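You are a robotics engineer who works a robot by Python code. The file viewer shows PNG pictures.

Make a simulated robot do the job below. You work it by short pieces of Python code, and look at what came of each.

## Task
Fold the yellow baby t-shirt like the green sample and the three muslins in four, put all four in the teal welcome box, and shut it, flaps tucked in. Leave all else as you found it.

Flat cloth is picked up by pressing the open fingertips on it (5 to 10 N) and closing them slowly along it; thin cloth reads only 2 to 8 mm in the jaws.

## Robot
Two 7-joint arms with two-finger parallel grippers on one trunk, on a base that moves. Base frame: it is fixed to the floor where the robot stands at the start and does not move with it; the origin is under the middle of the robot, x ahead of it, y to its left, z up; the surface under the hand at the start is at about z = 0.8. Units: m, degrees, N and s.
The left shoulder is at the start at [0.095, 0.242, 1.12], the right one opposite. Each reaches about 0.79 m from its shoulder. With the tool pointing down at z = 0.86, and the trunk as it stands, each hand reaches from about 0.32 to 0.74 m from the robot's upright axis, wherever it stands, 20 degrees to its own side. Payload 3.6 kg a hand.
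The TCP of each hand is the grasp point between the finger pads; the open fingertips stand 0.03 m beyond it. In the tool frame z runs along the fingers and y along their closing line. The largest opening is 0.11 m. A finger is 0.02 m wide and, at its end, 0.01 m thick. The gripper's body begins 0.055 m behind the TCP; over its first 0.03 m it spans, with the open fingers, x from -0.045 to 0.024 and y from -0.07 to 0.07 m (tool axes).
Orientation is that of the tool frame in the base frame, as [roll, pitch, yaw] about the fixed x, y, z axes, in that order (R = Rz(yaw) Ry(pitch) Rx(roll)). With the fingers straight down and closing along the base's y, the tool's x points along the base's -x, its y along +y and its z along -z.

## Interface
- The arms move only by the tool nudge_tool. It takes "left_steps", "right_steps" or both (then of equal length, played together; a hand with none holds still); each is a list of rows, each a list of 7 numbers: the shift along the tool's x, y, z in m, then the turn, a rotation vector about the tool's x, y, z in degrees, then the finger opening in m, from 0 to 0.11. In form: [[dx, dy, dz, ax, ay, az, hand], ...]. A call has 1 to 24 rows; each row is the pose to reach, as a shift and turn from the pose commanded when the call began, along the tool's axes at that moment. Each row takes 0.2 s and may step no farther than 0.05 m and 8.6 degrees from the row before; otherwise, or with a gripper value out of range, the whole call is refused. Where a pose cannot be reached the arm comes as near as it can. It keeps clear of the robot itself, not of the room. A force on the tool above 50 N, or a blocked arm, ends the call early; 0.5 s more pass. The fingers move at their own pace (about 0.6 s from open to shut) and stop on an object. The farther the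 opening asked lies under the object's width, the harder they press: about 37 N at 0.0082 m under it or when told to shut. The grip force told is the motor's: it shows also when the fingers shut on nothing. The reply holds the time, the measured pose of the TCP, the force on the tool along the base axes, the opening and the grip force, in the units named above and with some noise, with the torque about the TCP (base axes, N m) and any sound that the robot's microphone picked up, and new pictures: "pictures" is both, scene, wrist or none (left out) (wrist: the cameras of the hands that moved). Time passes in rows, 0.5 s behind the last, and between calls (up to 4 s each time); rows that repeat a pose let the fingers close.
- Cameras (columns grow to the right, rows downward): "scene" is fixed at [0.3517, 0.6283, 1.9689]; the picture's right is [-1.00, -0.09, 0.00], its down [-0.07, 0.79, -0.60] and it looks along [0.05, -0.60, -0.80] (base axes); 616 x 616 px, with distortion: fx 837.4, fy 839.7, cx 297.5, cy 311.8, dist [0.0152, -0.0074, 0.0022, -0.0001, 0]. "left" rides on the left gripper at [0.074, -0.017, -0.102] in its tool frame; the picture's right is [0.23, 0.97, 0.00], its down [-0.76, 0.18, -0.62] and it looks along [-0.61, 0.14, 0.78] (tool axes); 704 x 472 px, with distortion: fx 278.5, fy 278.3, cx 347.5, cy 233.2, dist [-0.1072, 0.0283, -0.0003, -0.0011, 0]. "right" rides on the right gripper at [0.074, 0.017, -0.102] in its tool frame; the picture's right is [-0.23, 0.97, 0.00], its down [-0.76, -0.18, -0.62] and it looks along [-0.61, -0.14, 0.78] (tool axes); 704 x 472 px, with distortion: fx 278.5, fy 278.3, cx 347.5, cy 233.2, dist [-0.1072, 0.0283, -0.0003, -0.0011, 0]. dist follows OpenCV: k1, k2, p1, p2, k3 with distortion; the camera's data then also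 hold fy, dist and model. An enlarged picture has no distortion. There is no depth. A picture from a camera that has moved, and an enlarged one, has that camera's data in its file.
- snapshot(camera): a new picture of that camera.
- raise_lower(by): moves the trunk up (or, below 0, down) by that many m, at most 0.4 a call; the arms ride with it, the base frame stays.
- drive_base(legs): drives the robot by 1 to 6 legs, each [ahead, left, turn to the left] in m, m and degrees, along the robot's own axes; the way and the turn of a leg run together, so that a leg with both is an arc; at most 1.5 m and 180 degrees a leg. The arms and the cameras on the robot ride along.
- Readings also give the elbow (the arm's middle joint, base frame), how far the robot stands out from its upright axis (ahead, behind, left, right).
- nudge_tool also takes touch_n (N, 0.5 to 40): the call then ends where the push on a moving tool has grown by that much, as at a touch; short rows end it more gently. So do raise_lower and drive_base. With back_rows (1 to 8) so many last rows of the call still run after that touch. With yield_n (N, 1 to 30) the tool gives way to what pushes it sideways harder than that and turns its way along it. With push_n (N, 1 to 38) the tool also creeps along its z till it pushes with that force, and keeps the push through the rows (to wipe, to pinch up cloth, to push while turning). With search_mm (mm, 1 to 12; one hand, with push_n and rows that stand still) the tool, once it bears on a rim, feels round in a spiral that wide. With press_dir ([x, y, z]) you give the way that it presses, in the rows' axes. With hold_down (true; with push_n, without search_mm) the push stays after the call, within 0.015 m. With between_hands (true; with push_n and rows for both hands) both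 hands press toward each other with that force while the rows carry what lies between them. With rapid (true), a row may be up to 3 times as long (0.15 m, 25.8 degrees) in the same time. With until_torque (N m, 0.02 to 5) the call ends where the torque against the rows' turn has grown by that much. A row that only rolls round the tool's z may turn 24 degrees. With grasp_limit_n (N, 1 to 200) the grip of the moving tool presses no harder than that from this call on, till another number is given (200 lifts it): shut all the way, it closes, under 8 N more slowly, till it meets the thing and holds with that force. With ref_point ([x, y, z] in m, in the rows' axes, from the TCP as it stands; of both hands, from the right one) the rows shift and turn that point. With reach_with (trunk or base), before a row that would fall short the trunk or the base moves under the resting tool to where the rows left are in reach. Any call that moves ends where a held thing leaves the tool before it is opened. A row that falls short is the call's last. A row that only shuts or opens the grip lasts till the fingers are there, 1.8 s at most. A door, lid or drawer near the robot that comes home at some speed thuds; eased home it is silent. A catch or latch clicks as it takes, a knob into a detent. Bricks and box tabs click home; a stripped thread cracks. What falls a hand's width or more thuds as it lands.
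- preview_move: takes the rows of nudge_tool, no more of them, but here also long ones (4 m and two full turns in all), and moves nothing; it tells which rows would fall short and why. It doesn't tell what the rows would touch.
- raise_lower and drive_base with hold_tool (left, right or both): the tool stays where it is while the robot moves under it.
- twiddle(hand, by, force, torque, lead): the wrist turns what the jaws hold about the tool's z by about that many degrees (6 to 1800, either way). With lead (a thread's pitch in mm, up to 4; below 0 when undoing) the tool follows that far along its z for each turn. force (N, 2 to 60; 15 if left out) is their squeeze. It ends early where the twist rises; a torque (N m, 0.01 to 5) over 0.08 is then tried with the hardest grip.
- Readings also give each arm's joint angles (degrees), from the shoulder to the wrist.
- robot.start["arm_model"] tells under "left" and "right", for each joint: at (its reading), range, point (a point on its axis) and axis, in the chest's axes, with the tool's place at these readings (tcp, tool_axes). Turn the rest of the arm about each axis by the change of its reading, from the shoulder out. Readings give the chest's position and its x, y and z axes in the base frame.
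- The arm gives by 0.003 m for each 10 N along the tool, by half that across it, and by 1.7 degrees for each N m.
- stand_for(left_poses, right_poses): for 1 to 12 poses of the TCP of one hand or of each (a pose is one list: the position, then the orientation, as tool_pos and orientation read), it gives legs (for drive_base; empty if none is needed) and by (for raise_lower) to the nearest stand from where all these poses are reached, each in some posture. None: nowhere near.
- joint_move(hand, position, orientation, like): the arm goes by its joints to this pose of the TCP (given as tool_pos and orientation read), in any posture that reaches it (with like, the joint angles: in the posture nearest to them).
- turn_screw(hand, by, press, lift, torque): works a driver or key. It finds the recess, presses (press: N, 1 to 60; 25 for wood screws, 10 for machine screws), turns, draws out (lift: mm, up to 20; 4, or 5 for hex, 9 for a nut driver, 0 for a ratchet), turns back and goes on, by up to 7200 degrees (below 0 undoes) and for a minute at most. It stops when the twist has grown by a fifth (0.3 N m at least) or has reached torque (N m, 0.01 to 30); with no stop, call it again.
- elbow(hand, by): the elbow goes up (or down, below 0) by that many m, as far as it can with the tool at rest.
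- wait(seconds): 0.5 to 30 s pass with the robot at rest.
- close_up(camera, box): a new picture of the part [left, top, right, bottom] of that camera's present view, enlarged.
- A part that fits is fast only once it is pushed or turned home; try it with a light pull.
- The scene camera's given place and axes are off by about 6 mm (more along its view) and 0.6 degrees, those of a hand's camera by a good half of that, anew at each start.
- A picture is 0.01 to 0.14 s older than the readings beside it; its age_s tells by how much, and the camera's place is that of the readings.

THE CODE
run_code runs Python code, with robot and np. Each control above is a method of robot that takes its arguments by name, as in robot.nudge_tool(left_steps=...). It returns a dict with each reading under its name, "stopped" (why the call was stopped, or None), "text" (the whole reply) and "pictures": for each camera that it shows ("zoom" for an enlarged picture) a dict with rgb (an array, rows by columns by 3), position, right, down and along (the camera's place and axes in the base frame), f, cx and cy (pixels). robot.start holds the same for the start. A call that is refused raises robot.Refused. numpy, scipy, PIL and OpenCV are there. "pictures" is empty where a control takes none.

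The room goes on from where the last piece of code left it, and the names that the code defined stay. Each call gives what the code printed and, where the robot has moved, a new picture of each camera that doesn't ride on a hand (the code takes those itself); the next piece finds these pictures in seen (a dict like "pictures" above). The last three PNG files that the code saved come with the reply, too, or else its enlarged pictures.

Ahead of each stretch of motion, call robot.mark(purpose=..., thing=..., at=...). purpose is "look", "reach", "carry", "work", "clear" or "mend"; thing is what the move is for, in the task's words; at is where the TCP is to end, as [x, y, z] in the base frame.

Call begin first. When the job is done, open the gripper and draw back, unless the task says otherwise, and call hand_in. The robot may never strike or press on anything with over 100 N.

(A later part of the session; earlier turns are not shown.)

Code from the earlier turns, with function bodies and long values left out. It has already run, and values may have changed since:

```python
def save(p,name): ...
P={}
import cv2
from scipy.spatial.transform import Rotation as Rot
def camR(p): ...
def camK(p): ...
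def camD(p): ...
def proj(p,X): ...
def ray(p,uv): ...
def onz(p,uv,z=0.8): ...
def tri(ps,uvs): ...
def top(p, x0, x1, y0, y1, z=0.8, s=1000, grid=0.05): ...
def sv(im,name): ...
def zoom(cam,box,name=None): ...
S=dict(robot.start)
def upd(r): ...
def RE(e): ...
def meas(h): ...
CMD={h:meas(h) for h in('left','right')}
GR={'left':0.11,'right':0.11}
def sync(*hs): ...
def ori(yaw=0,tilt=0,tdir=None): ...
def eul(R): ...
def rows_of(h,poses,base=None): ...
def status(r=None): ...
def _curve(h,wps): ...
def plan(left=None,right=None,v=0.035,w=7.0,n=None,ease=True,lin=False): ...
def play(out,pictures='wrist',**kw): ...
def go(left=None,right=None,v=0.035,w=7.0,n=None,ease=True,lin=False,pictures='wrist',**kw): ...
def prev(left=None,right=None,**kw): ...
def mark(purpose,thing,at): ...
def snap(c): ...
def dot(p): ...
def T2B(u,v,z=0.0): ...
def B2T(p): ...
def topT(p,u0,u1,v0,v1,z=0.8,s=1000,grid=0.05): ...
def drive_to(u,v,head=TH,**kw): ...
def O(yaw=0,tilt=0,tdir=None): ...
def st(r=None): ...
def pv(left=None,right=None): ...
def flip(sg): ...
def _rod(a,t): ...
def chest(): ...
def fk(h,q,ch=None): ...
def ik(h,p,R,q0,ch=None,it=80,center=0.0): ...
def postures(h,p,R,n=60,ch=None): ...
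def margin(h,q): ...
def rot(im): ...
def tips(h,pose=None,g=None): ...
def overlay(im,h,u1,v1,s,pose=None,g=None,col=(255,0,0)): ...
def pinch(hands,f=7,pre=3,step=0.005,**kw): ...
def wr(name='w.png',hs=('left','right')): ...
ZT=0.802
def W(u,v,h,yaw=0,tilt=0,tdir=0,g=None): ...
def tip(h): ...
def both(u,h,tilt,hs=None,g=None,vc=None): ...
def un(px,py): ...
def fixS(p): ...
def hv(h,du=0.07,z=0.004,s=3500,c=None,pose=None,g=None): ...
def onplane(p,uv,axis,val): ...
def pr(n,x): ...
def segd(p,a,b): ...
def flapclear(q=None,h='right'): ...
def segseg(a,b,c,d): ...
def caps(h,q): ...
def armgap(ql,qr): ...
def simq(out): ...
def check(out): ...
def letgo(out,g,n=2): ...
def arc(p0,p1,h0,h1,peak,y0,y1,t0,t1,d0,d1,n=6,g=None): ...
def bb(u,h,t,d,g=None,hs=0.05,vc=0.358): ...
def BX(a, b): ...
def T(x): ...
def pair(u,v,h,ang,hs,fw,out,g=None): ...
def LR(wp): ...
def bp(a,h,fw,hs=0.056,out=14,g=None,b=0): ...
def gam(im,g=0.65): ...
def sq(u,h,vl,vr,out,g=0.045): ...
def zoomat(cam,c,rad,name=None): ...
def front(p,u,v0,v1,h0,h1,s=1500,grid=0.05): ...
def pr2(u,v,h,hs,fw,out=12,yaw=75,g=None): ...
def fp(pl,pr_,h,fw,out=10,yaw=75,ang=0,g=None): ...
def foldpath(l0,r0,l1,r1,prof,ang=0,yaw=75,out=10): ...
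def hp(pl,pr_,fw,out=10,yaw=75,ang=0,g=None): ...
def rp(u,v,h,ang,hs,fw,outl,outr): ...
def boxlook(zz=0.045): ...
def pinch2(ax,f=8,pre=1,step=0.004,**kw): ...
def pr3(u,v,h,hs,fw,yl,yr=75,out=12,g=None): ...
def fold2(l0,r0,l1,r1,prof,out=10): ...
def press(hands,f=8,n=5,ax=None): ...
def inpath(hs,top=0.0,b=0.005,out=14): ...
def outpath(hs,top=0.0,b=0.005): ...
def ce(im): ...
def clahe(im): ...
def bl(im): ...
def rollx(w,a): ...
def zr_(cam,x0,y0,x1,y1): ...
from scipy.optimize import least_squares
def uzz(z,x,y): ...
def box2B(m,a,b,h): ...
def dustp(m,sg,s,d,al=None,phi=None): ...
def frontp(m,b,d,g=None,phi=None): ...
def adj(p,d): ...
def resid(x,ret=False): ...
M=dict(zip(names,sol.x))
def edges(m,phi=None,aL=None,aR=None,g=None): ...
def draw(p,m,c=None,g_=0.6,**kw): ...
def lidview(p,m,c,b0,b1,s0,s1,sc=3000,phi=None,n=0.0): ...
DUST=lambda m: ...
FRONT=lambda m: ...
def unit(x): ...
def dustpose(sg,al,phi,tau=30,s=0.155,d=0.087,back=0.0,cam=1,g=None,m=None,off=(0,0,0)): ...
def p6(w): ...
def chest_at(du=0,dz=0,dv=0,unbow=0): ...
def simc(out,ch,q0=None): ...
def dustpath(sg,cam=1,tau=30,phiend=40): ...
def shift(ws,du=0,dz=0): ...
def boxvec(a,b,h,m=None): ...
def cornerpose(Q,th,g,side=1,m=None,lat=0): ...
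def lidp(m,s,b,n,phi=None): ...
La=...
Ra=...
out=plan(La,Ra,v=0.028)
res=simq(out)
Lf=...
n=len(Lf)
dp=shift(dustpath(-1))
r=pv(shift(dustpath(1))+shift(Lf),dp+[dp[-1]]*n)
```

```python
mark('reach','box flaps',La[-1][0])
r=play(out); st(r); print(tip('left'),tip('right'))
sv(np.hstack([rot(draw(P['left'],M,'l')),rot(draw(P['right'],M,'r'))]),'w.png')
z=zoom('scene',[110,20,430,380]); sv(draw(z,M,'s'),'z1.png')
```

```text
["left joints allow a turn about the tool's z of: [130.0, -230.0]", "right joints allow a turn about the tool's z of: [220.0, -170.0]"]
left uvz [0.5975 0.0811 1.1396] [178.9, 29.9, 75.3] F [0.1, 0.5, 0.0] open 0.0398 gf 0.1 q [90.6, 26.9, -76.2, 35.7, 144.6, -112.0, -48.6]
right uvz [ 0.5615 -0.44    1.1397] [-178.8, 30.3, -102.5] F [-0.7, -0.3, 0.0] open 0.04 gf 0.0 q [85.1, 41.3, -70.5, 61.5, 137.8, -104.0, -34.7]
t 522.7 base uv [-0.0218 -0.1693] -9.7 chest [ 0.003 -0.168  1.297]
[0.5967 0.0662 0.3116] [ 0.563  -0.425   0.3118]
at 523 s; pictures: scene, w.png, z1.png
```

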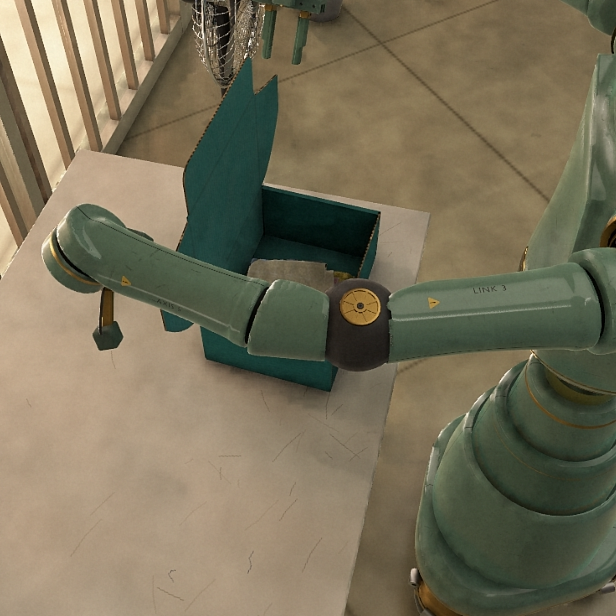

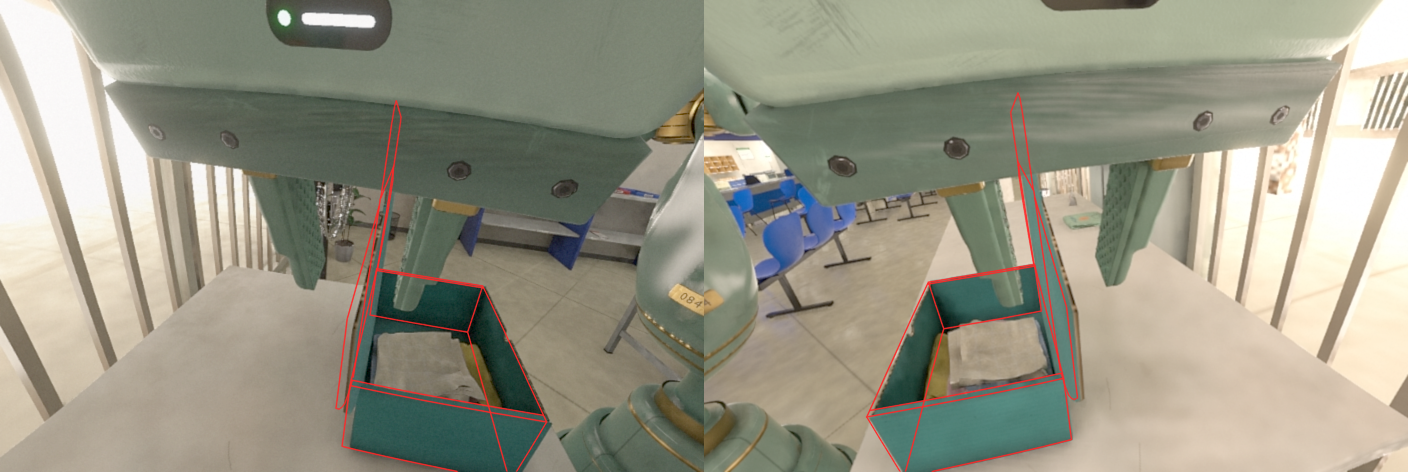

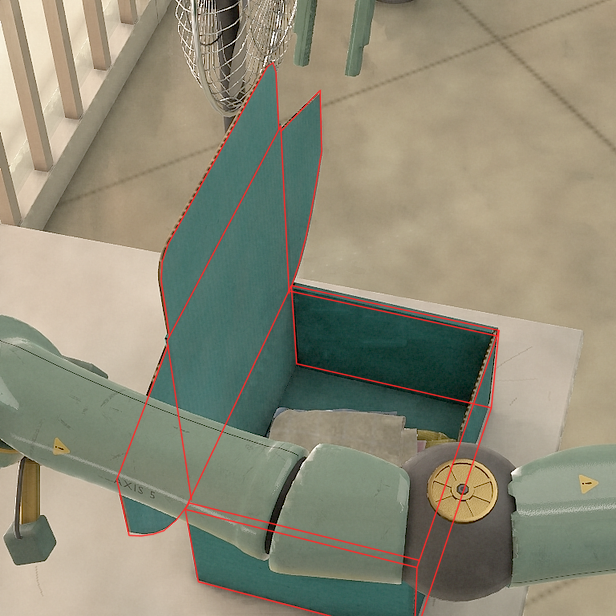

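```python
GL=zr_('left',270,220,570,471); GRr=zr_('right',150,220,450,471)
sv(np.hstack([rot(draw(GL,M,None,g_=0.8)),rot(draw(GRr,M,None,g_=0.8))]),'z2.png')
GL2=zr_('left',290,210,440,420); GR2=zr_('right',280,190,430,410)
sv(np.hstack([gam(rot(GL2['rgb']),0.8),gam(rot(GR2['rgb']),0.8)]),'z3.png')
```

```text
at 523 s; pictures: z2.png, z3.png
```

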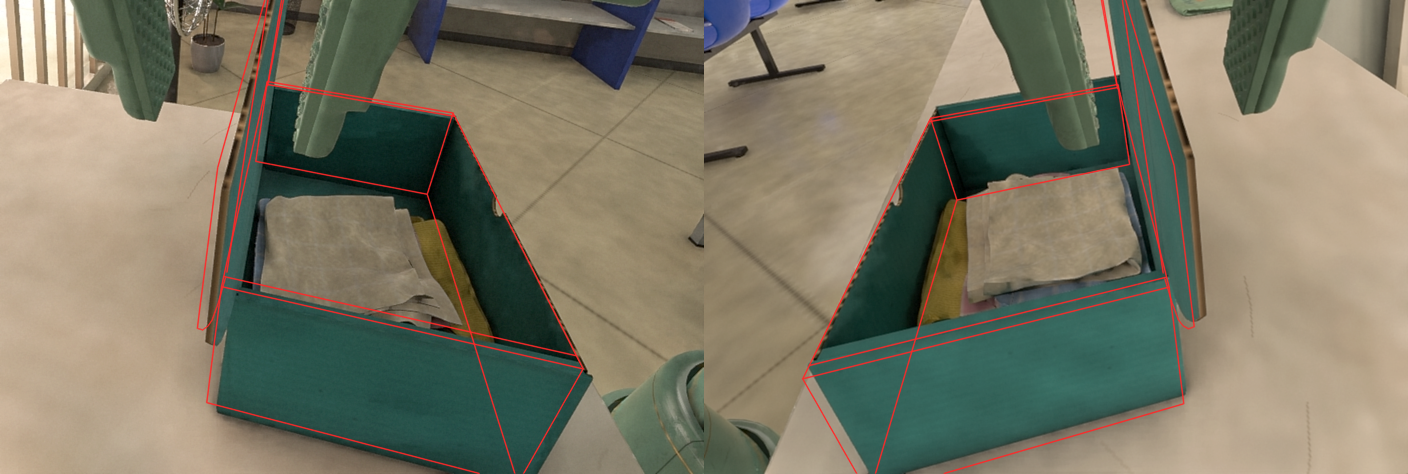

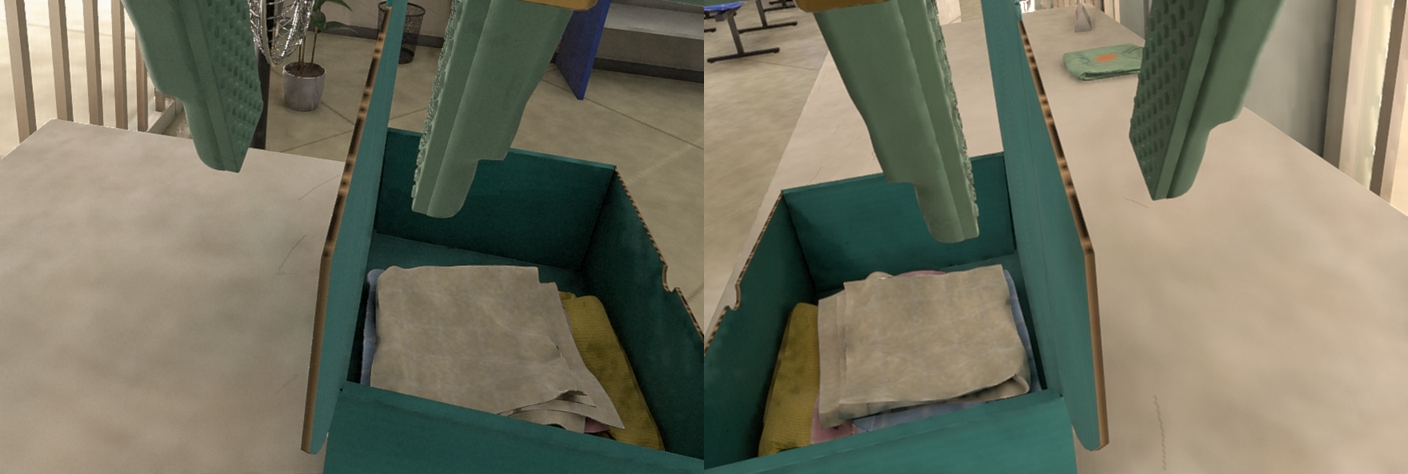

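```python
OB={'left':[(GL,(592,377),lambda m:(-m['A'],m['B'],m['H'])),(GL,(218,413),lambda m:(m['A'],m['B'],0)),(GL,(237,290),lambda m:(m['A']-.004,m['Bi'],m['H'])),(GL,(455,114),lambda m:(-m['A'],-m['B'],m['H'])),(GL,(274,85),lambda m:(m['A']-.002,-m['B'],m['H'])),
 (GL2,(327,256),lambda m:dustp(m,1,m['s1'],m['D'])),(GL2,(307,450),lambda m:dustp(m,1,m['s2'],m['D'])),(GL2,(390,8),lambda m:dustp(m,1,0.208,0.001))],
 'right':[(GRr,(103,366),lambda m:(-m['A'],-m['B'],m['H'])),(GRr,(480,394),lambda m:(m['A'],-m['B'],0)),(GRr,(460,270),lambda m:(m['A']-.004,-m['Bi'],m['H'])),(GRr,(232,107),lambda m:(-m['A'],m['B'],m['H'])),(GRr,(414,76),lambda m:(m['A']-.002,m['B'],m['H'])),
 (GR2,(386,249),lambda m:dustp(m,-1,m['s1'],m['D'])),(GR2,(401,446),lambda m:dustp(m,-1,m['s2'],m['D'])),(GR2,(318,25),lambda m:dustp(m,-1,0.208,0.001))]}
def fith(h,obs_,M0,keys):
    def f(x,ret=False):
        m=dict(M0); m.update(zip(keys,x[6:])); r=[]
        for z,uv,g in obs_:
            q=adj(z,x[:6]); X=box2B(m,*g(m)); d=ray(q,uzz(z,*uv))[0]; e=X-q['position']; e=e-d*(e@d); r+=list(e/0.001)
        if ret: return np.round(np.linalg.norm(np.array(r).reshape(-1,3),axis=1),1),m
        return np.r_[r,x[:3]/0.008,x[3:6]/0.01,[(x[6+i]-M0[k])/1.5 for i,k in enumerate(keys)]]
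    s=least_squares(f,np.r_[np.zeros(6),[M0[k] for k in keys]],x_scale='jac'); return s.x,f(s.x,True)
FIT={}
for h,k,sg in(('left','aL',1),('right','aR',-1)):
    x,(e,m)=fith(h,OB[h],M,['phi',k]); FIT[h]=(x,m)
    c=OB[h][0][0]['position']; Rr=Rot.from_rotvec(x[3:6])
    toH=lambda X:c+Rr.inv().apply(X-c-x[:3])   # true -> that hand's frame
    print(h,'shift',np.round(x[:3],4),'rot deg',np.round(np.degrees(x[3:6]),2),'phi,al',np.round(x[6:],2),e)
    for nm,pt0,pt in(('grip',dustp(M,sg,.165,.093),dustp(m,sg,.165,.093)),('crease',dustp(M,sg,.165,0),dustp(m,sg,.165,0)),('hinge',lidp(M,0,sg*.138,0),lidp(m,0,sg*.138,0)),('front',(-.11,sg*.14,.12),(-.11,sg*.14,.12))):
        print('  ',nm,np.round(B2T(toH(box2B(m,*pt)))-B2T(box2B(M,*pt0)),4))
    t=tips(h); im=np.ascontiguousarray((GL2 if sg>0 else GR2)['rgb']).copy()
    for poly in t: cv2.polylines(im,[np.round(proj(GL2 if sg>0 else GR2,poly)*8).astype(np.int32)],True,(255,0,0),1,cv2.LINE_AA,3)
    FIT[h+'im']=rot(im)
sv(np.hstack([FIT['leftim'],FIT['rightim']]),'z2.png')
```

```text
left shift [ 0.0049 -0.003   0.0078] rot deg [ 0.15 -0.67 -0.31] phi,al [89.55 -1.39] [1.2 1.8 1.8 2.1 2.2 0.7 1.5 0.7]
   grip [-0.0041  0.0016 -0.0072]
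   crease [-0.0042  0.0016 -0.0066]
   hinge [-0.0072  0.0009 -0.0067]
   front [-0.0072 -0.0002 -0.0043]
right shift [-0.0017  0.0018  0.0004] rot deg [-0.99 -0.09  0.57] phi,al [9.035e+01 8.000e-02] [1.3 0.6 0.5 2.  1.7 0.8 0.1 1.2]
   grip [ 0.0062 -0.0003  0.0019]
   crease [ 0.0072 -0.0004  0.0034]
   hinge [0.0031 0.0026 0.0034]
   front [0.0033 0.0048 0.0046]
at 523 s; pictures: z2.png
```

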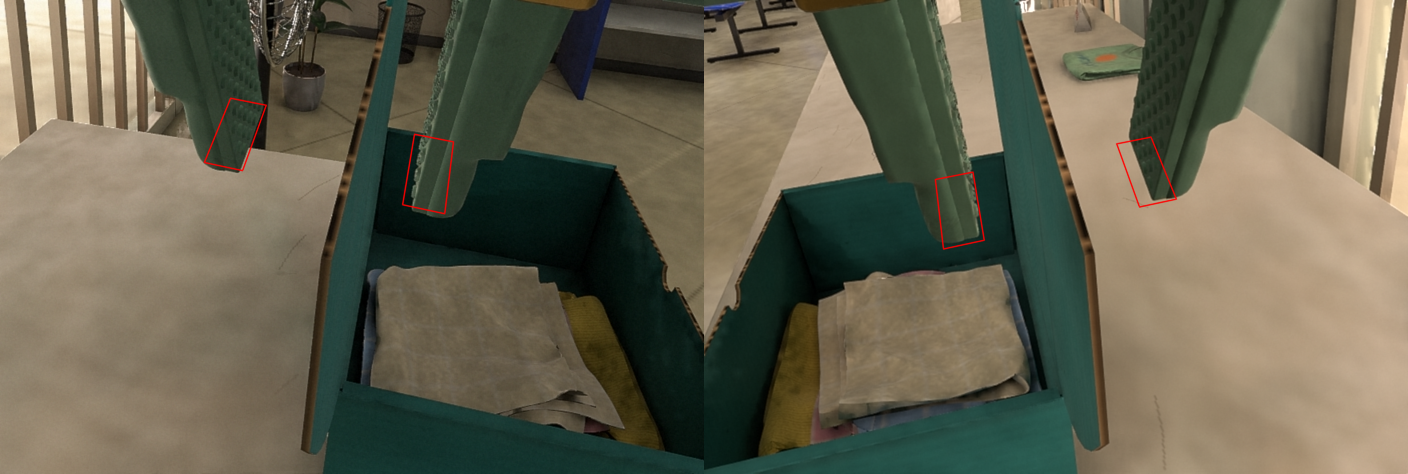

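```python
def tv(u,v,h): d=T2B(u,v)-T2B(0,0); d[2]=h; return d
OFF0={1:tv(-0.0042,0.0016,-0.0066),-1:tv(0.0062,-0.0004,0.0025)}
OFF1={1:tv(-0.003,0.001,-0.002),-1:tv(0.003,0.0,0.003)}
L=[dustpose(1,M['aL'],M['phi'],back=0.02,g=0.03,off=OFF0[1]),dustpose(1,M['aL'],M['phi'],g=0.022,off=OFF0[1])]
R=[dustpose(-1,M['aR'],M['phi'],back=0.02,g=0.03,off=OFF0[-1]),dustpose(-1,M['aR'],M['phi'],g=0.022,off=OFF0[-1])]
mark('reach','box flaps',L[-1][0])
r=go(L,R,v=0.015); print(tip('left'),tip('right'))
F0={h:(np.array(S[h+'_wrist_force']),np.array(S[h+'_moment'])) for h in('left','right')}; print(F0)
a=zr_('left',270,200,450,380); b=zr_('right',270,200,450,380)
sv(np.hstack([gam(rot(a['rgb']),0.8),gam(rot(b['rgb']),0.8)]),'z3.png')
```

```text
[0.5922 0.0472 0.2691] [ 0.5714 -0.4039  0.2778]
{'left': (array([-0.3,  0.4,  0.2]), array([-0.01, -0.08, -0.03])), 'right': (array([-0.6, -0.2,  0. ]), array([ 0.03, -0.09,  0.02]))}
at 524 s; pictures: scene, z3.png
```

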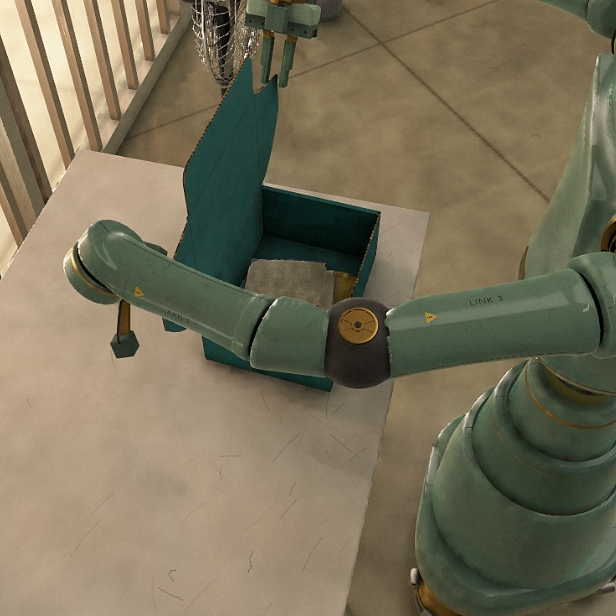

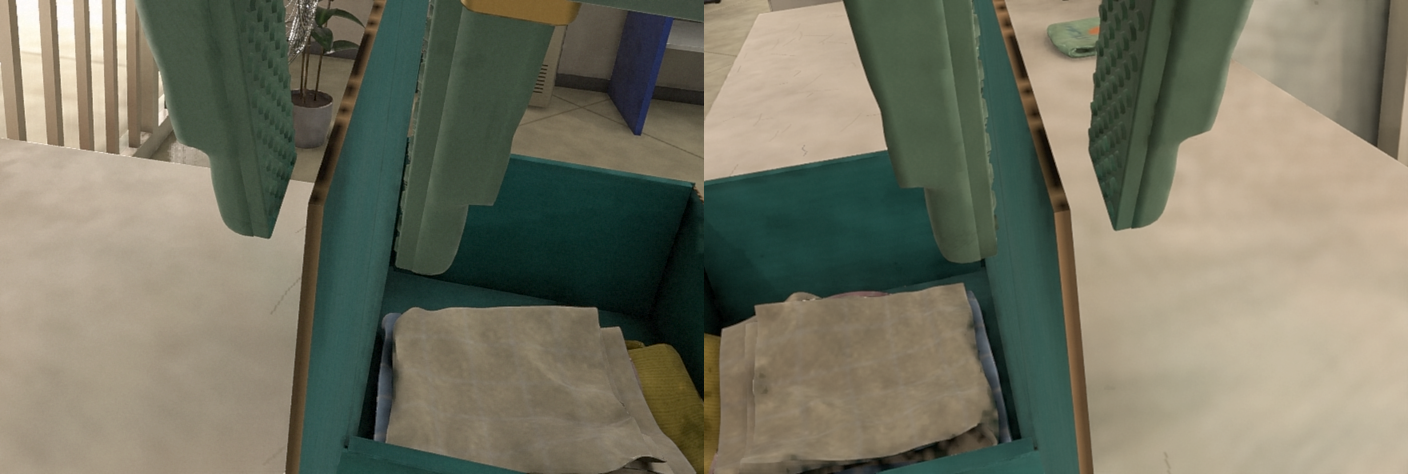

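```python
r=upd(robot.nudge_tool(left_steps=[[0,0,0,0,0,0,0.0]],right_steps=[[0,0,0,0,0,0,0.0]],grasp_limit_n=10,pictures='wrist')); GR['left']=GR['right']=0.0
st(r); print(S['left_moment'],S['right_moment'])
fold=[(20,89),(40,88.5),(60,87.5),(80,85.5),(96,82)]
def dl(sg,seq,w0=0,w1=0.5):
    n=len(seq); return [dustpose(sg,a,ph,off=OFF0[sg]+(OFF1[sg]-OFF0[sg])*(w0+(w1-w0)*(i+1)/n)) for i,(a,ph) in enumerate(seq)]
fold=[(a,89.2-7*(a/96)**2.5) for a in(12,24,36,48,60,72,84,96)]
L,R=dl(1,fold),dl(-1,fold)
out=plan(L,R,v=0.02,w=6); res=simq(out); print(np.round(res[-1][0]['left']),np.round(res[-1][0]['right']),min(armgap(q['left'],q['right']) for q,e in res)); prev(L,R,v=0.02,w=6)
```

```text
["left joints allow a turn about the tool's z of: [130.0, -230.0]", "right joints allow a turn about the tool's z of: [230.0, -150.0]"]
left uvz [0.5921 0.0616 1.0972] [178.8, 30.1, 75.3] F [-0.7, -0.9, 1.0] open 0.0026 gf 12.2 q [85.5, 28.0, -75.5, 41.8, 139.7, -104.4, -49.9]
right uvz [ 0.5703 -0.4189  1.1064] [-179.0, 29.9, -102.6] F [-1.1, 1.5, 1.9] open 0.0026 gf 7.1 q [81.9, 37.6, -70.3, 59.0, 133.7, -100.1, -37.1]
t 525.9 base uv [-0.0218 -0.1693] -9.7 chest [ 0.002 -0.168  1.297]
[0.02, 0.05, 0.01] [0.04, -0.1, 0.07]
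[  88.   37.  -96.  120.   74. -100.  122.] [  85.   35.  -91.  121.   79. -111.  132.] (np.float64(0.09), 5, 5)
18 rows: every row is in reach
at 526 s; pictures: scene
```

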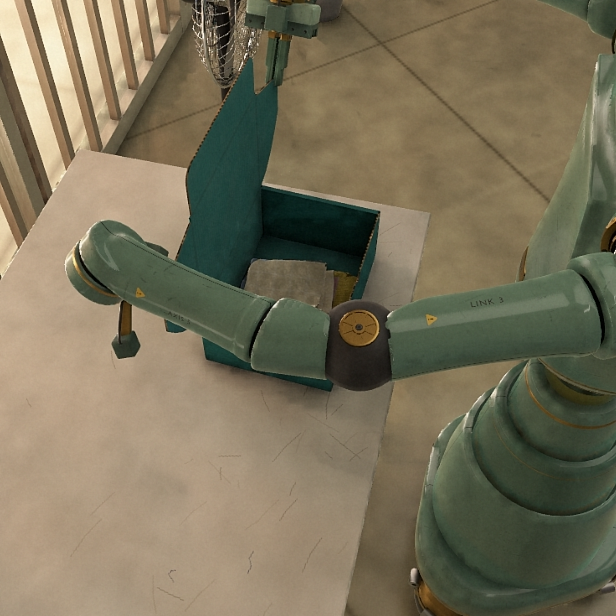

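```python
mark('work','box side flaps',L[-1][0])
r=play(out); st(r); print(tip('left'),tip('right'),S['left_moment'],S['right_moment'])
kw=dict(phi=82.2,aL=96,aR=96)
sv(np.hstack([rot(draw(P['left'],M,None,**kw)),rot(draw(P['right'],M,None,**kw))]),'w.png')
z=zoom('scene',[130,60,450,410]); sv(draw(z,M,'s',**kw),'z1.png')
```

```text
["left joints allow a turn about the tool's z of: [310.0, -50.0]", "right joints allow a turn about the tool's z of: [40.0, -310.0]"]
left uvz [ 0.4612 -0.0431  1.0852] [-179.1, 38.5, 173.4] F [0.3, 0.1, 2.3] open 0.0026 gf 12.9 q [89.6, 36.8, -97.2, 121.0, 73.7, -99.3, 122.8]
right uvz [ 0.4534 -0.2987  1.0907] [178.8, 38.1, 160.7] F [-1.1, 0.2, 0.0] open 0.0029 gf 9.0 q [84.8, 35.4, -90.7, 121.4, 78.9, -111.6, 131.8]
t 530.1 base uv [-0.0218 -0.1693] -9.7 chest [ 0.002 -0.168  1.296]
[ 0.4799 -0.0427  0.2597] [ 0.4718 -0.3013  0.2651] [0.22, -0.36, -0.03] [0.03, -0.17, 0.23]
at 530 s; pictures: scene, w.png, z1.png
```

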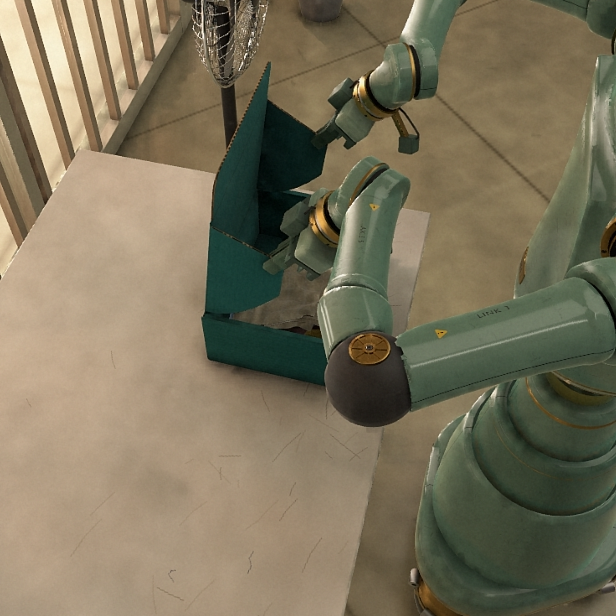

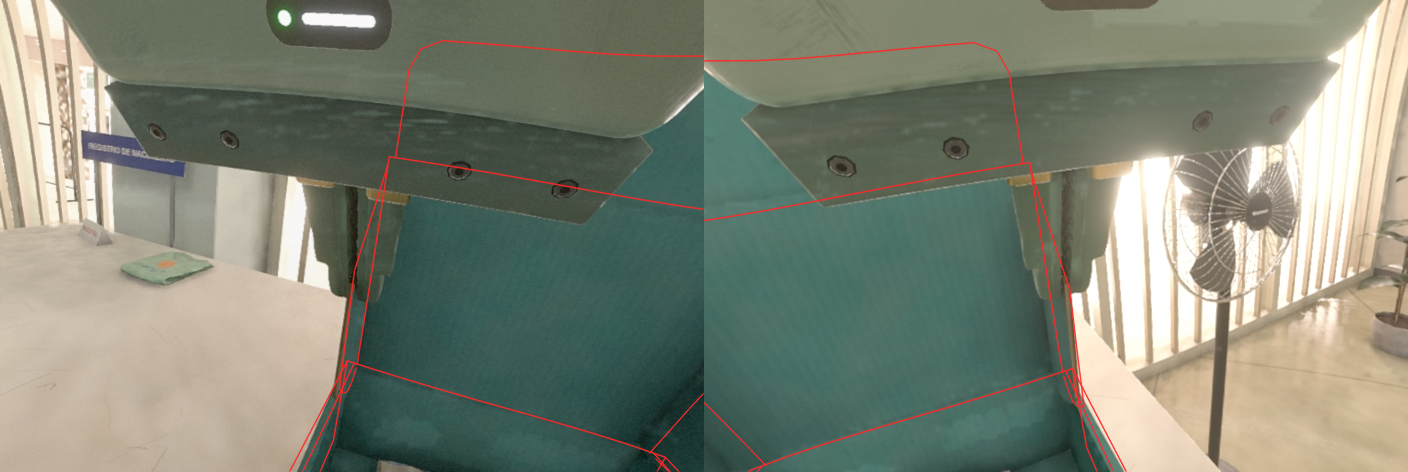

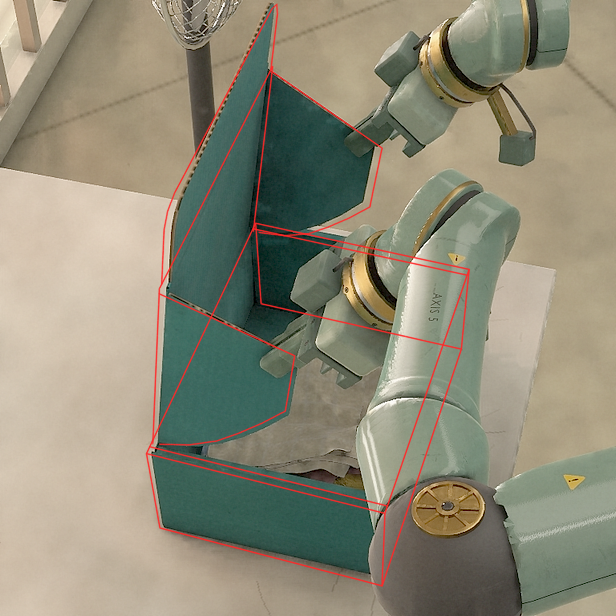

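```python
for h,sg in(('left',1),('right',-1)):
    F=np.array(S[h+'_wrist_force'])-F0[h][0]; Mo=np.array(S[h+'_moment'])-F0[h][1]; p,_=meas(h)
    c=box2B(M,*dustp(M,sg,0.15,0,96,82.2)); es=unit(box2B(M,*dustp(M,sg,1.15,0,96,82.2))-c)
    hg=box2B(M,*lidp(M,0,0,0)); eb=boxvec(0,1,0)
    print(h,np.round(F,1),np.round(Mo,2),'about crease',round((Mo+np.cross(p-c,F))@es,3),'about lid hinge',round((Mo+np.cross(p-hg,F))@eb,3))
a=zr_('left',250,260,450,471); b=zr_('right',270,260,470,471)
sv(np.hstack([gam(rot(a['rgb']),0.7),gam(rot(b['rgb']),0.7)]),'z3.png')
low=[(97,75),(97,68),(96.5,61),(95.5,54),(93.5,47),(91,40)]
L,R=dl(1,low,0.5,1),dl(-1,low,0.5,1)
out=plan(L,R,v=0.018,w=5); res=simq(out); print(np.round(res[-1][0]['left']),np.round(res[-1][0]['right']),min(armgap(q['left'],q['right']) for q,e in res)); prev(L,R,v=0.018,w=5)
```

```text
left [ 0.6 -0.3  2.1] [ 0.23 -0.28  0.  ] about crease -0.013 about lid hinge 0.157
right [-0.5  0.4  0. ] [ 0.   -0.08  0.21] about crease 0.184 about lid hinge -0.175
[  63.   33. -124.  117.    3. -119.  160.] [  62.   28. -123.  117.   18. -136.  169.] (np.float64(0.085), 5, 5)
10 rows: every row is in reach
at 530 s; pictures: scene, z3.png
```

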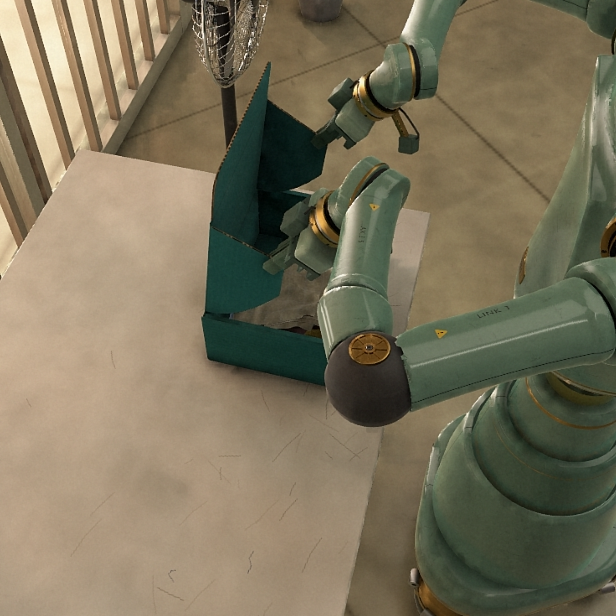

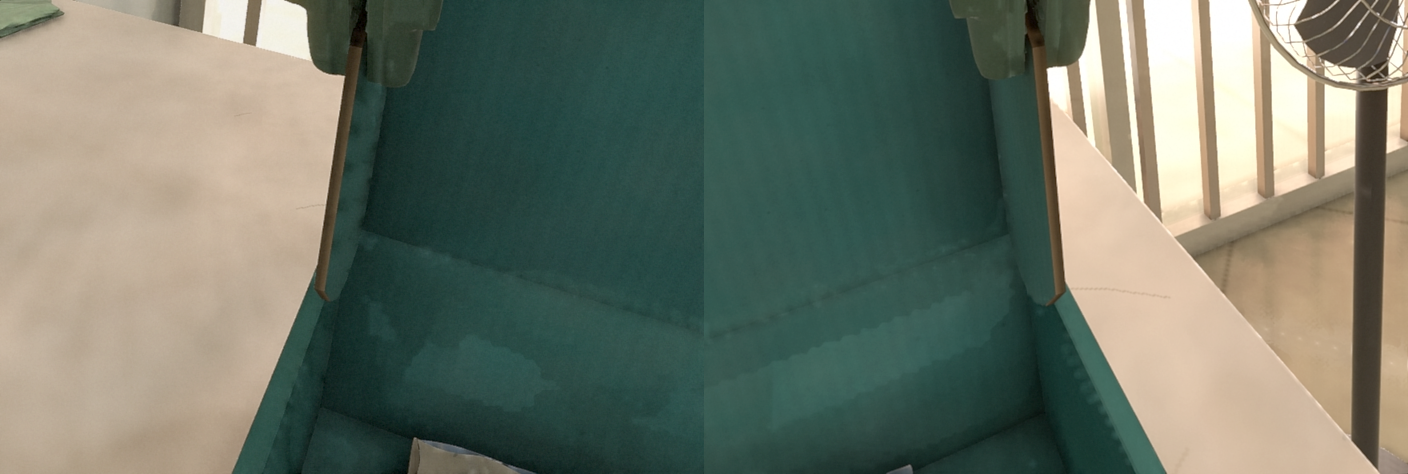

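```python
L,R=dl(1,low[:4],0.5,0.85),dl(-1,low[:4],0.5,0.85)
out=plan(L,R,v=0.016,w=5)
mark('work','box lid',L[-1][0])
r=play(out); st(r); print(tip('left'),tip('right'),S['left_moment'],S['right_moment'])
kw=dict(phi=54,aL=95.5,aR=95.5)
sv(np.hstack([gam(rot(P['left']['rgb']),0.7),gam(rot(P['right']['rgb']),0.7)]),'w.png')
z=zoom('scene',[150,110,450,410]); sv(draw(z,M,'s',**kw),'z1.png')
```

```text
["left joints allow a turn about the tool's z of: [360.0, -130.0]", "right joints allow a turn about the tool's z of: [110.0, -360.0]"]
left uvz [ 0.3993 -0.0386  1.0074] [-173.5, 66.5, 177.5] F [0.3, -1.2, 1.4] open 0.0026 gf 13.3 q [69.1, 36.2, -113.4, 128.7, 24.1, -116.7, 149.8]
right uvz [ 0.3894 -0.2952  1.012 ] [171.3, 65.9, 154.7] F [-2.0, -0.6, 0.6] open 0.0026 gf 7.7 q [62.2, 33.1, -105.4, 128.4, 32.0, -129.9, 154.7]
t 532.7 base uv [-0.0218 -0.1693] -9.7 chest [ 0.002 -0.168  1.296]
[ 0.4268 -0.0387  0.1935] [ 0.4167 -0.2983  0.1979] [0.3, -0.49, 0.08] [0.06, -0.22, 0.11]
at 533 s; pictures: scene, w.png, z1.png
```

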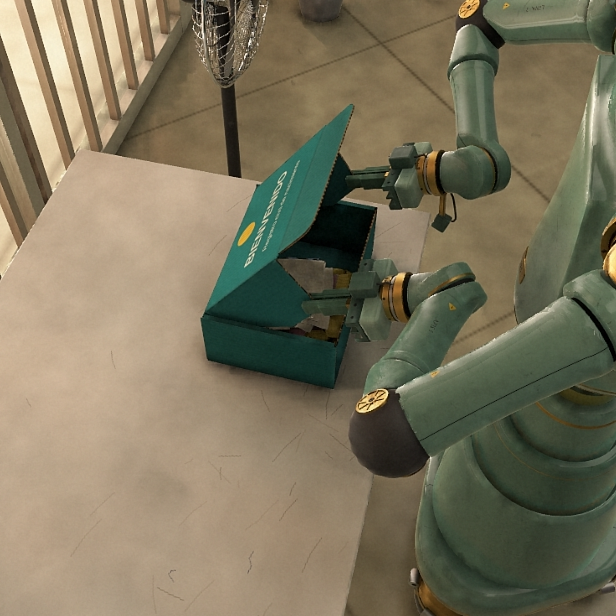

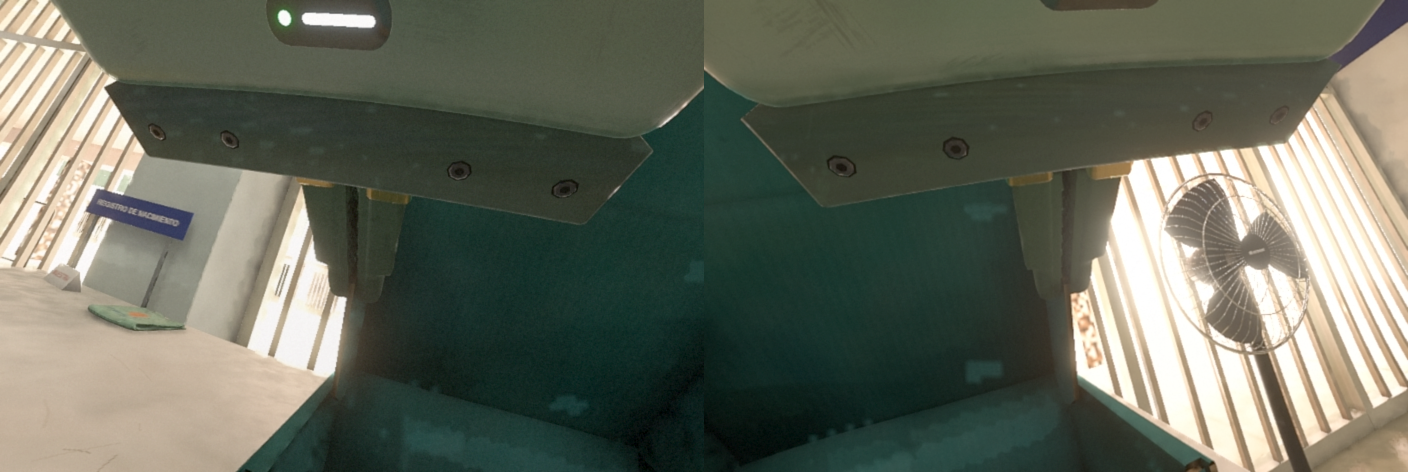

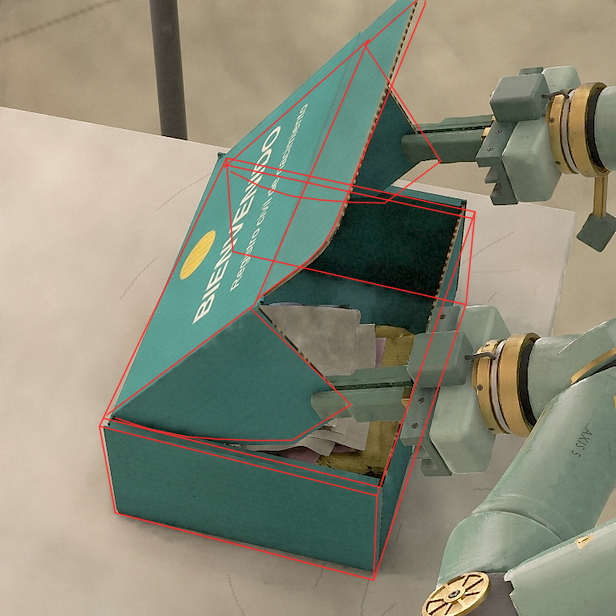

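```python
print(S['left_elbow'],S['right_elbow'])
L,R=dl(1,[(93.5,47),(91,40.5)],0.85,1),dl(-1,[(93.5,47),(91,40.5)],0.85,1)
out=plan(L,R,v=0.014,w=4.5); res=simq(out); print(np.round(res[-1][0]['left']),np.round(res[-1][0]['right'])); rr=prev(L,R,v=0.014,w=4.5)
for h in('left','right'): print(h,[ (round(float(min(a[2],b[2])-r_-ZT),3)) for a,b,r_ in caps(h,res[-1][0][h])])
if 'every row' in rr['text']:
    mark('work','box lid',L[-1][0])
    r=play(out); st(r); print(tip('left'),tip('right'),S['left_moment'],S['right_moment'])
    sv(np.hstack([gam(rot(P['left']['rgb']),0.6),gam(rot(P['right']['rgb']),0.6)]),'w.png')
    ZA=zoom('scene',[170,130,430,400]); sv(gam(ZA['rgb'],0.6),'z1.png')
```

```text
[0.2958, 0.1902, 1.172] [0.1581, -0.591, 1.143]
[  62.   34. -124.  118.    2. -119.  158.] [  58.   31. -118.  118.   12. -131.  162.]
5 rows: every row is in reach
left [0.287, 0.232, 0.152, 0.134, 0.129, 0.146, 0.139, 0.073, 0.208]
right [0.266, 0.218, 0.157, 0.139, 0.134, 0.151, 0.144, 0.078, 0.213]
["left joints allow a turn about the tool's z of: [360.0, -130.0]", "right joints allow a turn about the tool's z of: [100.0, -360.0]"]
left uvz [ 0.3857 -0.0295  0.9609] [-177.0, 80.3, 170.5] F [1.1, -2.6, 2.1] open 0.0026 gf 13.2 q [56.7, 36.6, -116.7, 117.7, -4.6, -113.6, 150.9]
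right uvz [ 0.3737 -0.3013  0.9656] [173.5, 79.8, 160.1] F [-1.8, 0.1, 0.1] open 0.0026 gf 8.4 q [50.3, 33.4, -109.6, 117.9, 1.8, -124.0, 151.8]
t 534.2 base uv [-0.0218 -0.1693] -9.7 chest [ 0.002 -0.168  1.296]
[ 0.4153 -0.0311  0.1539] [ 0.4032 -0.3033  0.1583] [0.19, -0.49, 0.28] [0.03, -0.19, 0.16]
at 534 s; pictures: scene, w.png, z1.png
```

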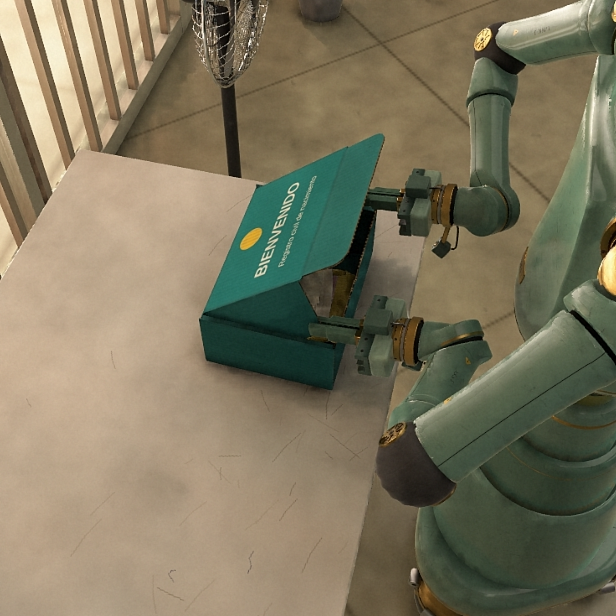

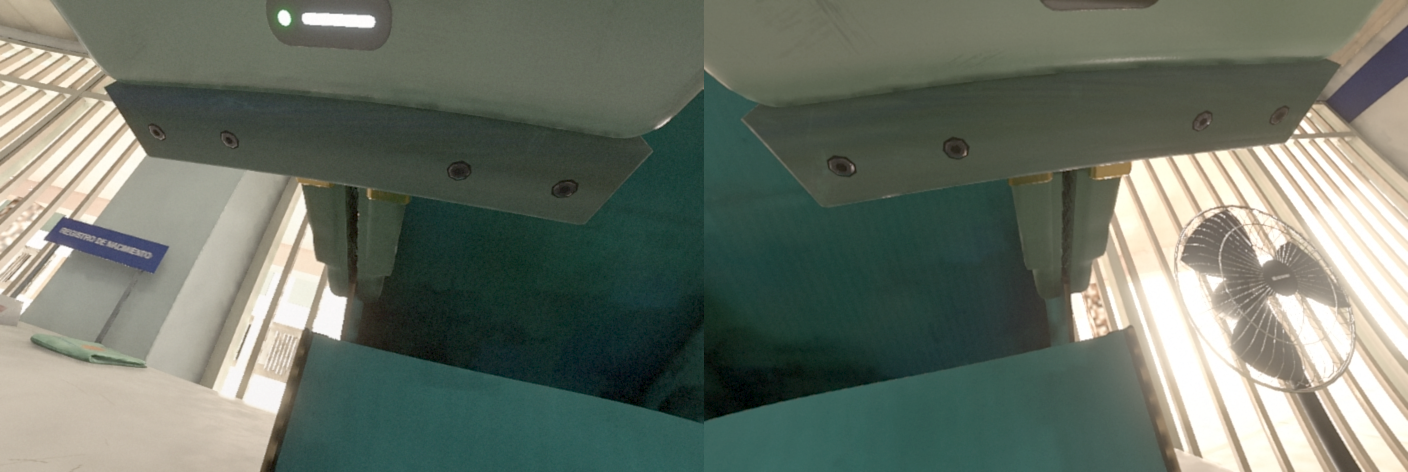

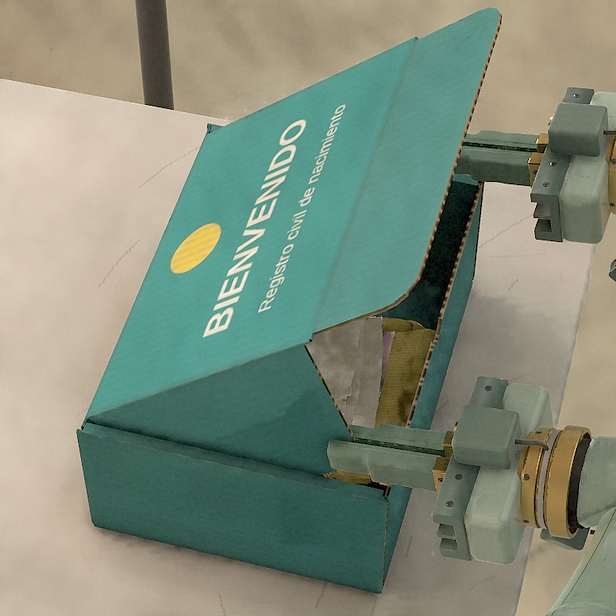

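```python
def WB(a,b,h,yaw,tilt,tdir=0,g=None,m=None):
    m=m or M; R=O(yaw+m['ba'],tilt,tdir+m['ba']); return (box2B(m,a,b,h)-R.apply([0,0,0.03]),R,g)
def B2X(p,m=None):
    m=m or M; t=B2T(p); d=t[:2]-[m['bu'],m['bv']]; a=np.radians(m['ba']); return np.array([d[0]*np.cos(a)+d[1]*np.sin(a),-d[0]*np.sin(a)+d[1]*np.cos(a),t[2]-ZT])
def panels(m,phi,aL,aR,g):
    pts=[]
    for b in np.linspace(-.138,.138,15):
        pts+=[lidp(m,s,b,0,phi) for s in np.linspace(0,.214,12)]
        pts+=[frontp(m,b*.133/.138,d,g,phi) for d in np.linspace(0,.082,6)]
        pts+=[(-m['A'],b,h) for h in(.06,.09,.12)]
    for sg,al in((1,aL),(-1,aR)):
        pts+=[(a,sg*.146,.12) for a in np.linspace(-.11,.11,12)]
        pts+=[dustp(m,sg,0.208-0.33*d,d,al,phi) for d in np.linspace(0,.112,7)]
    return np.array([box2B(m,*p) for p in pts])
def boxclear(h,q,pts,skip=()):
    best=(9,None)
    for i,(a,b,r_) in enumerate(caps(h,q)):
        if i in skip: continue
        ab=b-a; t=np.clip((pts-a)@ab/(ab@ab),0,1); d=np.linalg.norm(pts-a-t[:,None]*ab,axis=1).min()-r_
        if d<best[0]: best=(round(float(d),3),i)
    return best
p0,R0_=CMD['left']
L=[(p0-R0_.apply([0,0,0.035]),R0_,0.024),WB(-0.14,0.165,0.235,-15,60,0,0.035),WB(-0.14,0.12,0.345,-52,30,0,0.05),WB(-0.085,0.02,0.355,-84,6,0,0.06),cornerpose((-0.088,-0.015,0.325),0,0.065)]
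out=letgo(plan(L,None,v=0.03,w=7.5),0.022,3); res=simq(out); pts=panels(M,40.5,90,91,0)
print([boxclear('left',q['left'],pts) for q,e in res]); print(min(armgap(q['left'],q['right']) for q,e in res),np.round(res[-1][0]['left']),max(e for q,e in res)); rr=prev(L,None,v=0.03,w=7.5)
```

```text
[(-0.007, 6), (-0.007, 6), (-0.007, 6), (-0.004, 6), (0.014, 6), (0.034, 6), (0.056, 6), (0.062, 6), (0.045, 5), (0.02, 5), (0.013, 5), (0.04, 5), (0.026, 6), (0.025, 6), (0.035, 6), (0.037, 6), (0.036, 6), (0.036, 6), (0.039, 6), (0.044, 6), (0.048, 6), (0.045, 6), (0.042, 6)]
(np.float64(0.112), 5, 5) [  93.    8.  -80.   87.  133. -125.   29.] 0.1139389497189779
20 rows: left hand would fall short: row 5, 6, 7, 8, 9, 10, 11, 12, 13, 14, 15, 16, 17, 18, 19, 20 (row 5: joint 4 at its end (1 is at the shoulder); short by 0.027 m and 7.0 degrees; another posture of the arm reaches the last pose; with reach_with the robot looks for a place from which the rows are in reach)
at 534 s; pictures: scene
```

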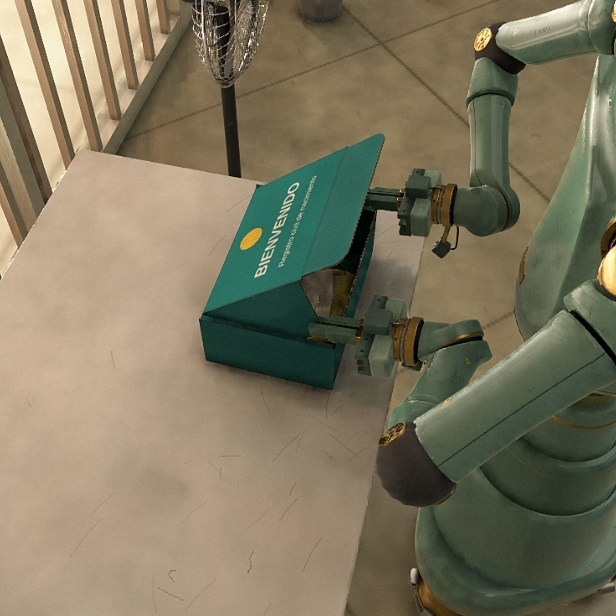

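```python
L=[(p0-R0_.apply([0,0,0.032]),R0_,0.024),WB(-0.098,0.195,0.175,-14,63,-4,0.03),WB(-0.055,0.24,0.265,-42,32,-10,0.045),WB(-0.055,0.155,0.352,-72,9,-15,0.06),cornerpose((-0.088,-0.015,0.328),0,0.065)]
out=letgo(plan(L,None,v=0.032,w=7.5),0.022,3); res=simq(out)
print([boxclear('left',q['left'],pts) for q,e in res]); print(min(armgap(q['left'],q['right']) for q,e in res),np.round(res[-1][0]['left']),max(e for q,e in res),max(q['left'][3] for q,e in res)); rr=prev(L,None,v=0.032,w=7.5)
```

```text
[(-0.007, 6), (-0.007, 6), (-0.007, 6), (-0.002, 6), (0.01, 6), (0.024, 6), (0.044, 6), (0.054, 6), (0.059, 5), (0.046, 5), (0.041, 5), (0.045, 5), (0.054, 5), (0.065, 5), (0.076, 5), (0.074, 6), (0.069, 6), (0.065, 6), (0.063, 6), (0.063, 6), (0.06, 6), (0.056, 6), (0.049, 6), (0.045, 6)]
(np.float64(0.112), 5, 5) [ 127.    2. -122.   87.  150.  -78.   -4.] 0.00019897178147981892 139.030054165399
21 rows: every row is in reach
at 534 s; pictures: scene
```

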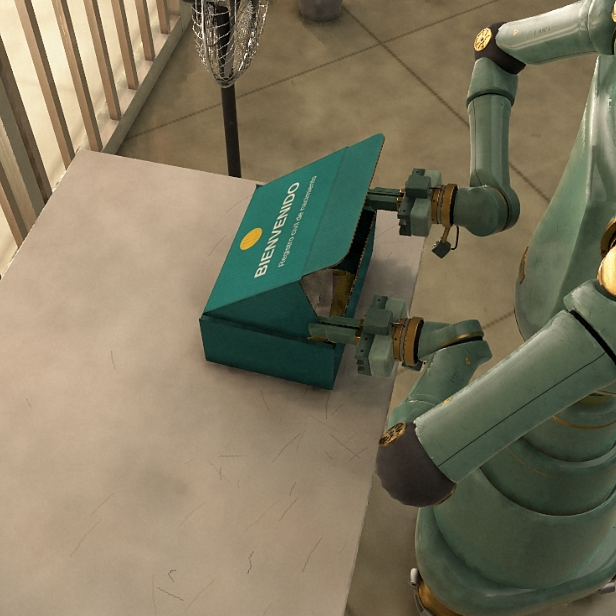

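```python
pb=p0-R0_.apply([0,0,0.038]); keep=(CMD['left'],GR['left']); CMD['left']=(pb,R0_); GR['left']=0.024
o2=plan(L[1:],None,v=0.034,w=7.8); CMD['left'],GR['left']=keep
seq=[(p0,R0_,0.022)]*2+[(p0-R0_.apply([0,0,d]),R0_,0.024) for d in(0.014,0.03,0.038)]+o2['left']
out={'left':seq,'right':[(CMD['right'][0],CMD['right'][1],0.0)]*len(seq)}; print(len(seq))
res=simq(out); print(max(e for q,e in res),max(q['left'][3] for q,e in res))
idx=np.unique(np.round(np.linspace(0,len(seq)-1,min(24,len(seq)))).astype(int)); rr=pv([seq[i] for i in idx])
if 'every row' in rr['text']:
    mark('reach','box front flap',seq[-1][0])
    r=play(out,grasp_limit_n=25); st(r); print(tip('left'),tip('right'),S['left_moment'],S['right_moment'])
    kw=dict(phi=40.5,aL=90,aR=91)
    sv(np.hstack([rot(draw(P['left'],M,None,**kw)),rot(draw(P['right'],M,None,**kw))]),'w.png')
    ZA=zoom('scene',[170,130,430,400]); sv(gam(ZA['rgb'],0.6),'z1.png')
```

```text
24
0.00015280310315925237 138.773072036614
every row is in reach
["left joints allow a turn about the tool's z of: [220.0, -190.0]", "right joints allow a turn about the tool's z of: [100.0, -360.0]"]
left uvz [ 0.4175 -0.183   1.1605] [179.6, 0.0, 76.9] F [-1.0, 0.2, -0.4] open 0.0645 gf 0.1 q [117.1, 6.8, -109.1, 88.0, 140.7, -90.4, 7.4]
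right uvz [ 0.3741 -0.3012  0.9651] [175.8, 79.1, 162.3] F [-0.9, -0.1, -0.1] open 0.0021 gf 22.0 q [50.5, 33.4, -109.4, 118.3, 2.5, -123.8, 151.2]
t 540.8 base uv [-0.0218 -0.1693] -9.7 chest [ 0.002 -0.168  1.295]
[ 0.4177 -0.1831  0.3285] [ 0.4035 -0.3033  0.1574] [-0.03, -0.13, -0.02] [0.07, 0.14, 0.18]
at 541 s; pictures: scene, w.png, z1.png
```

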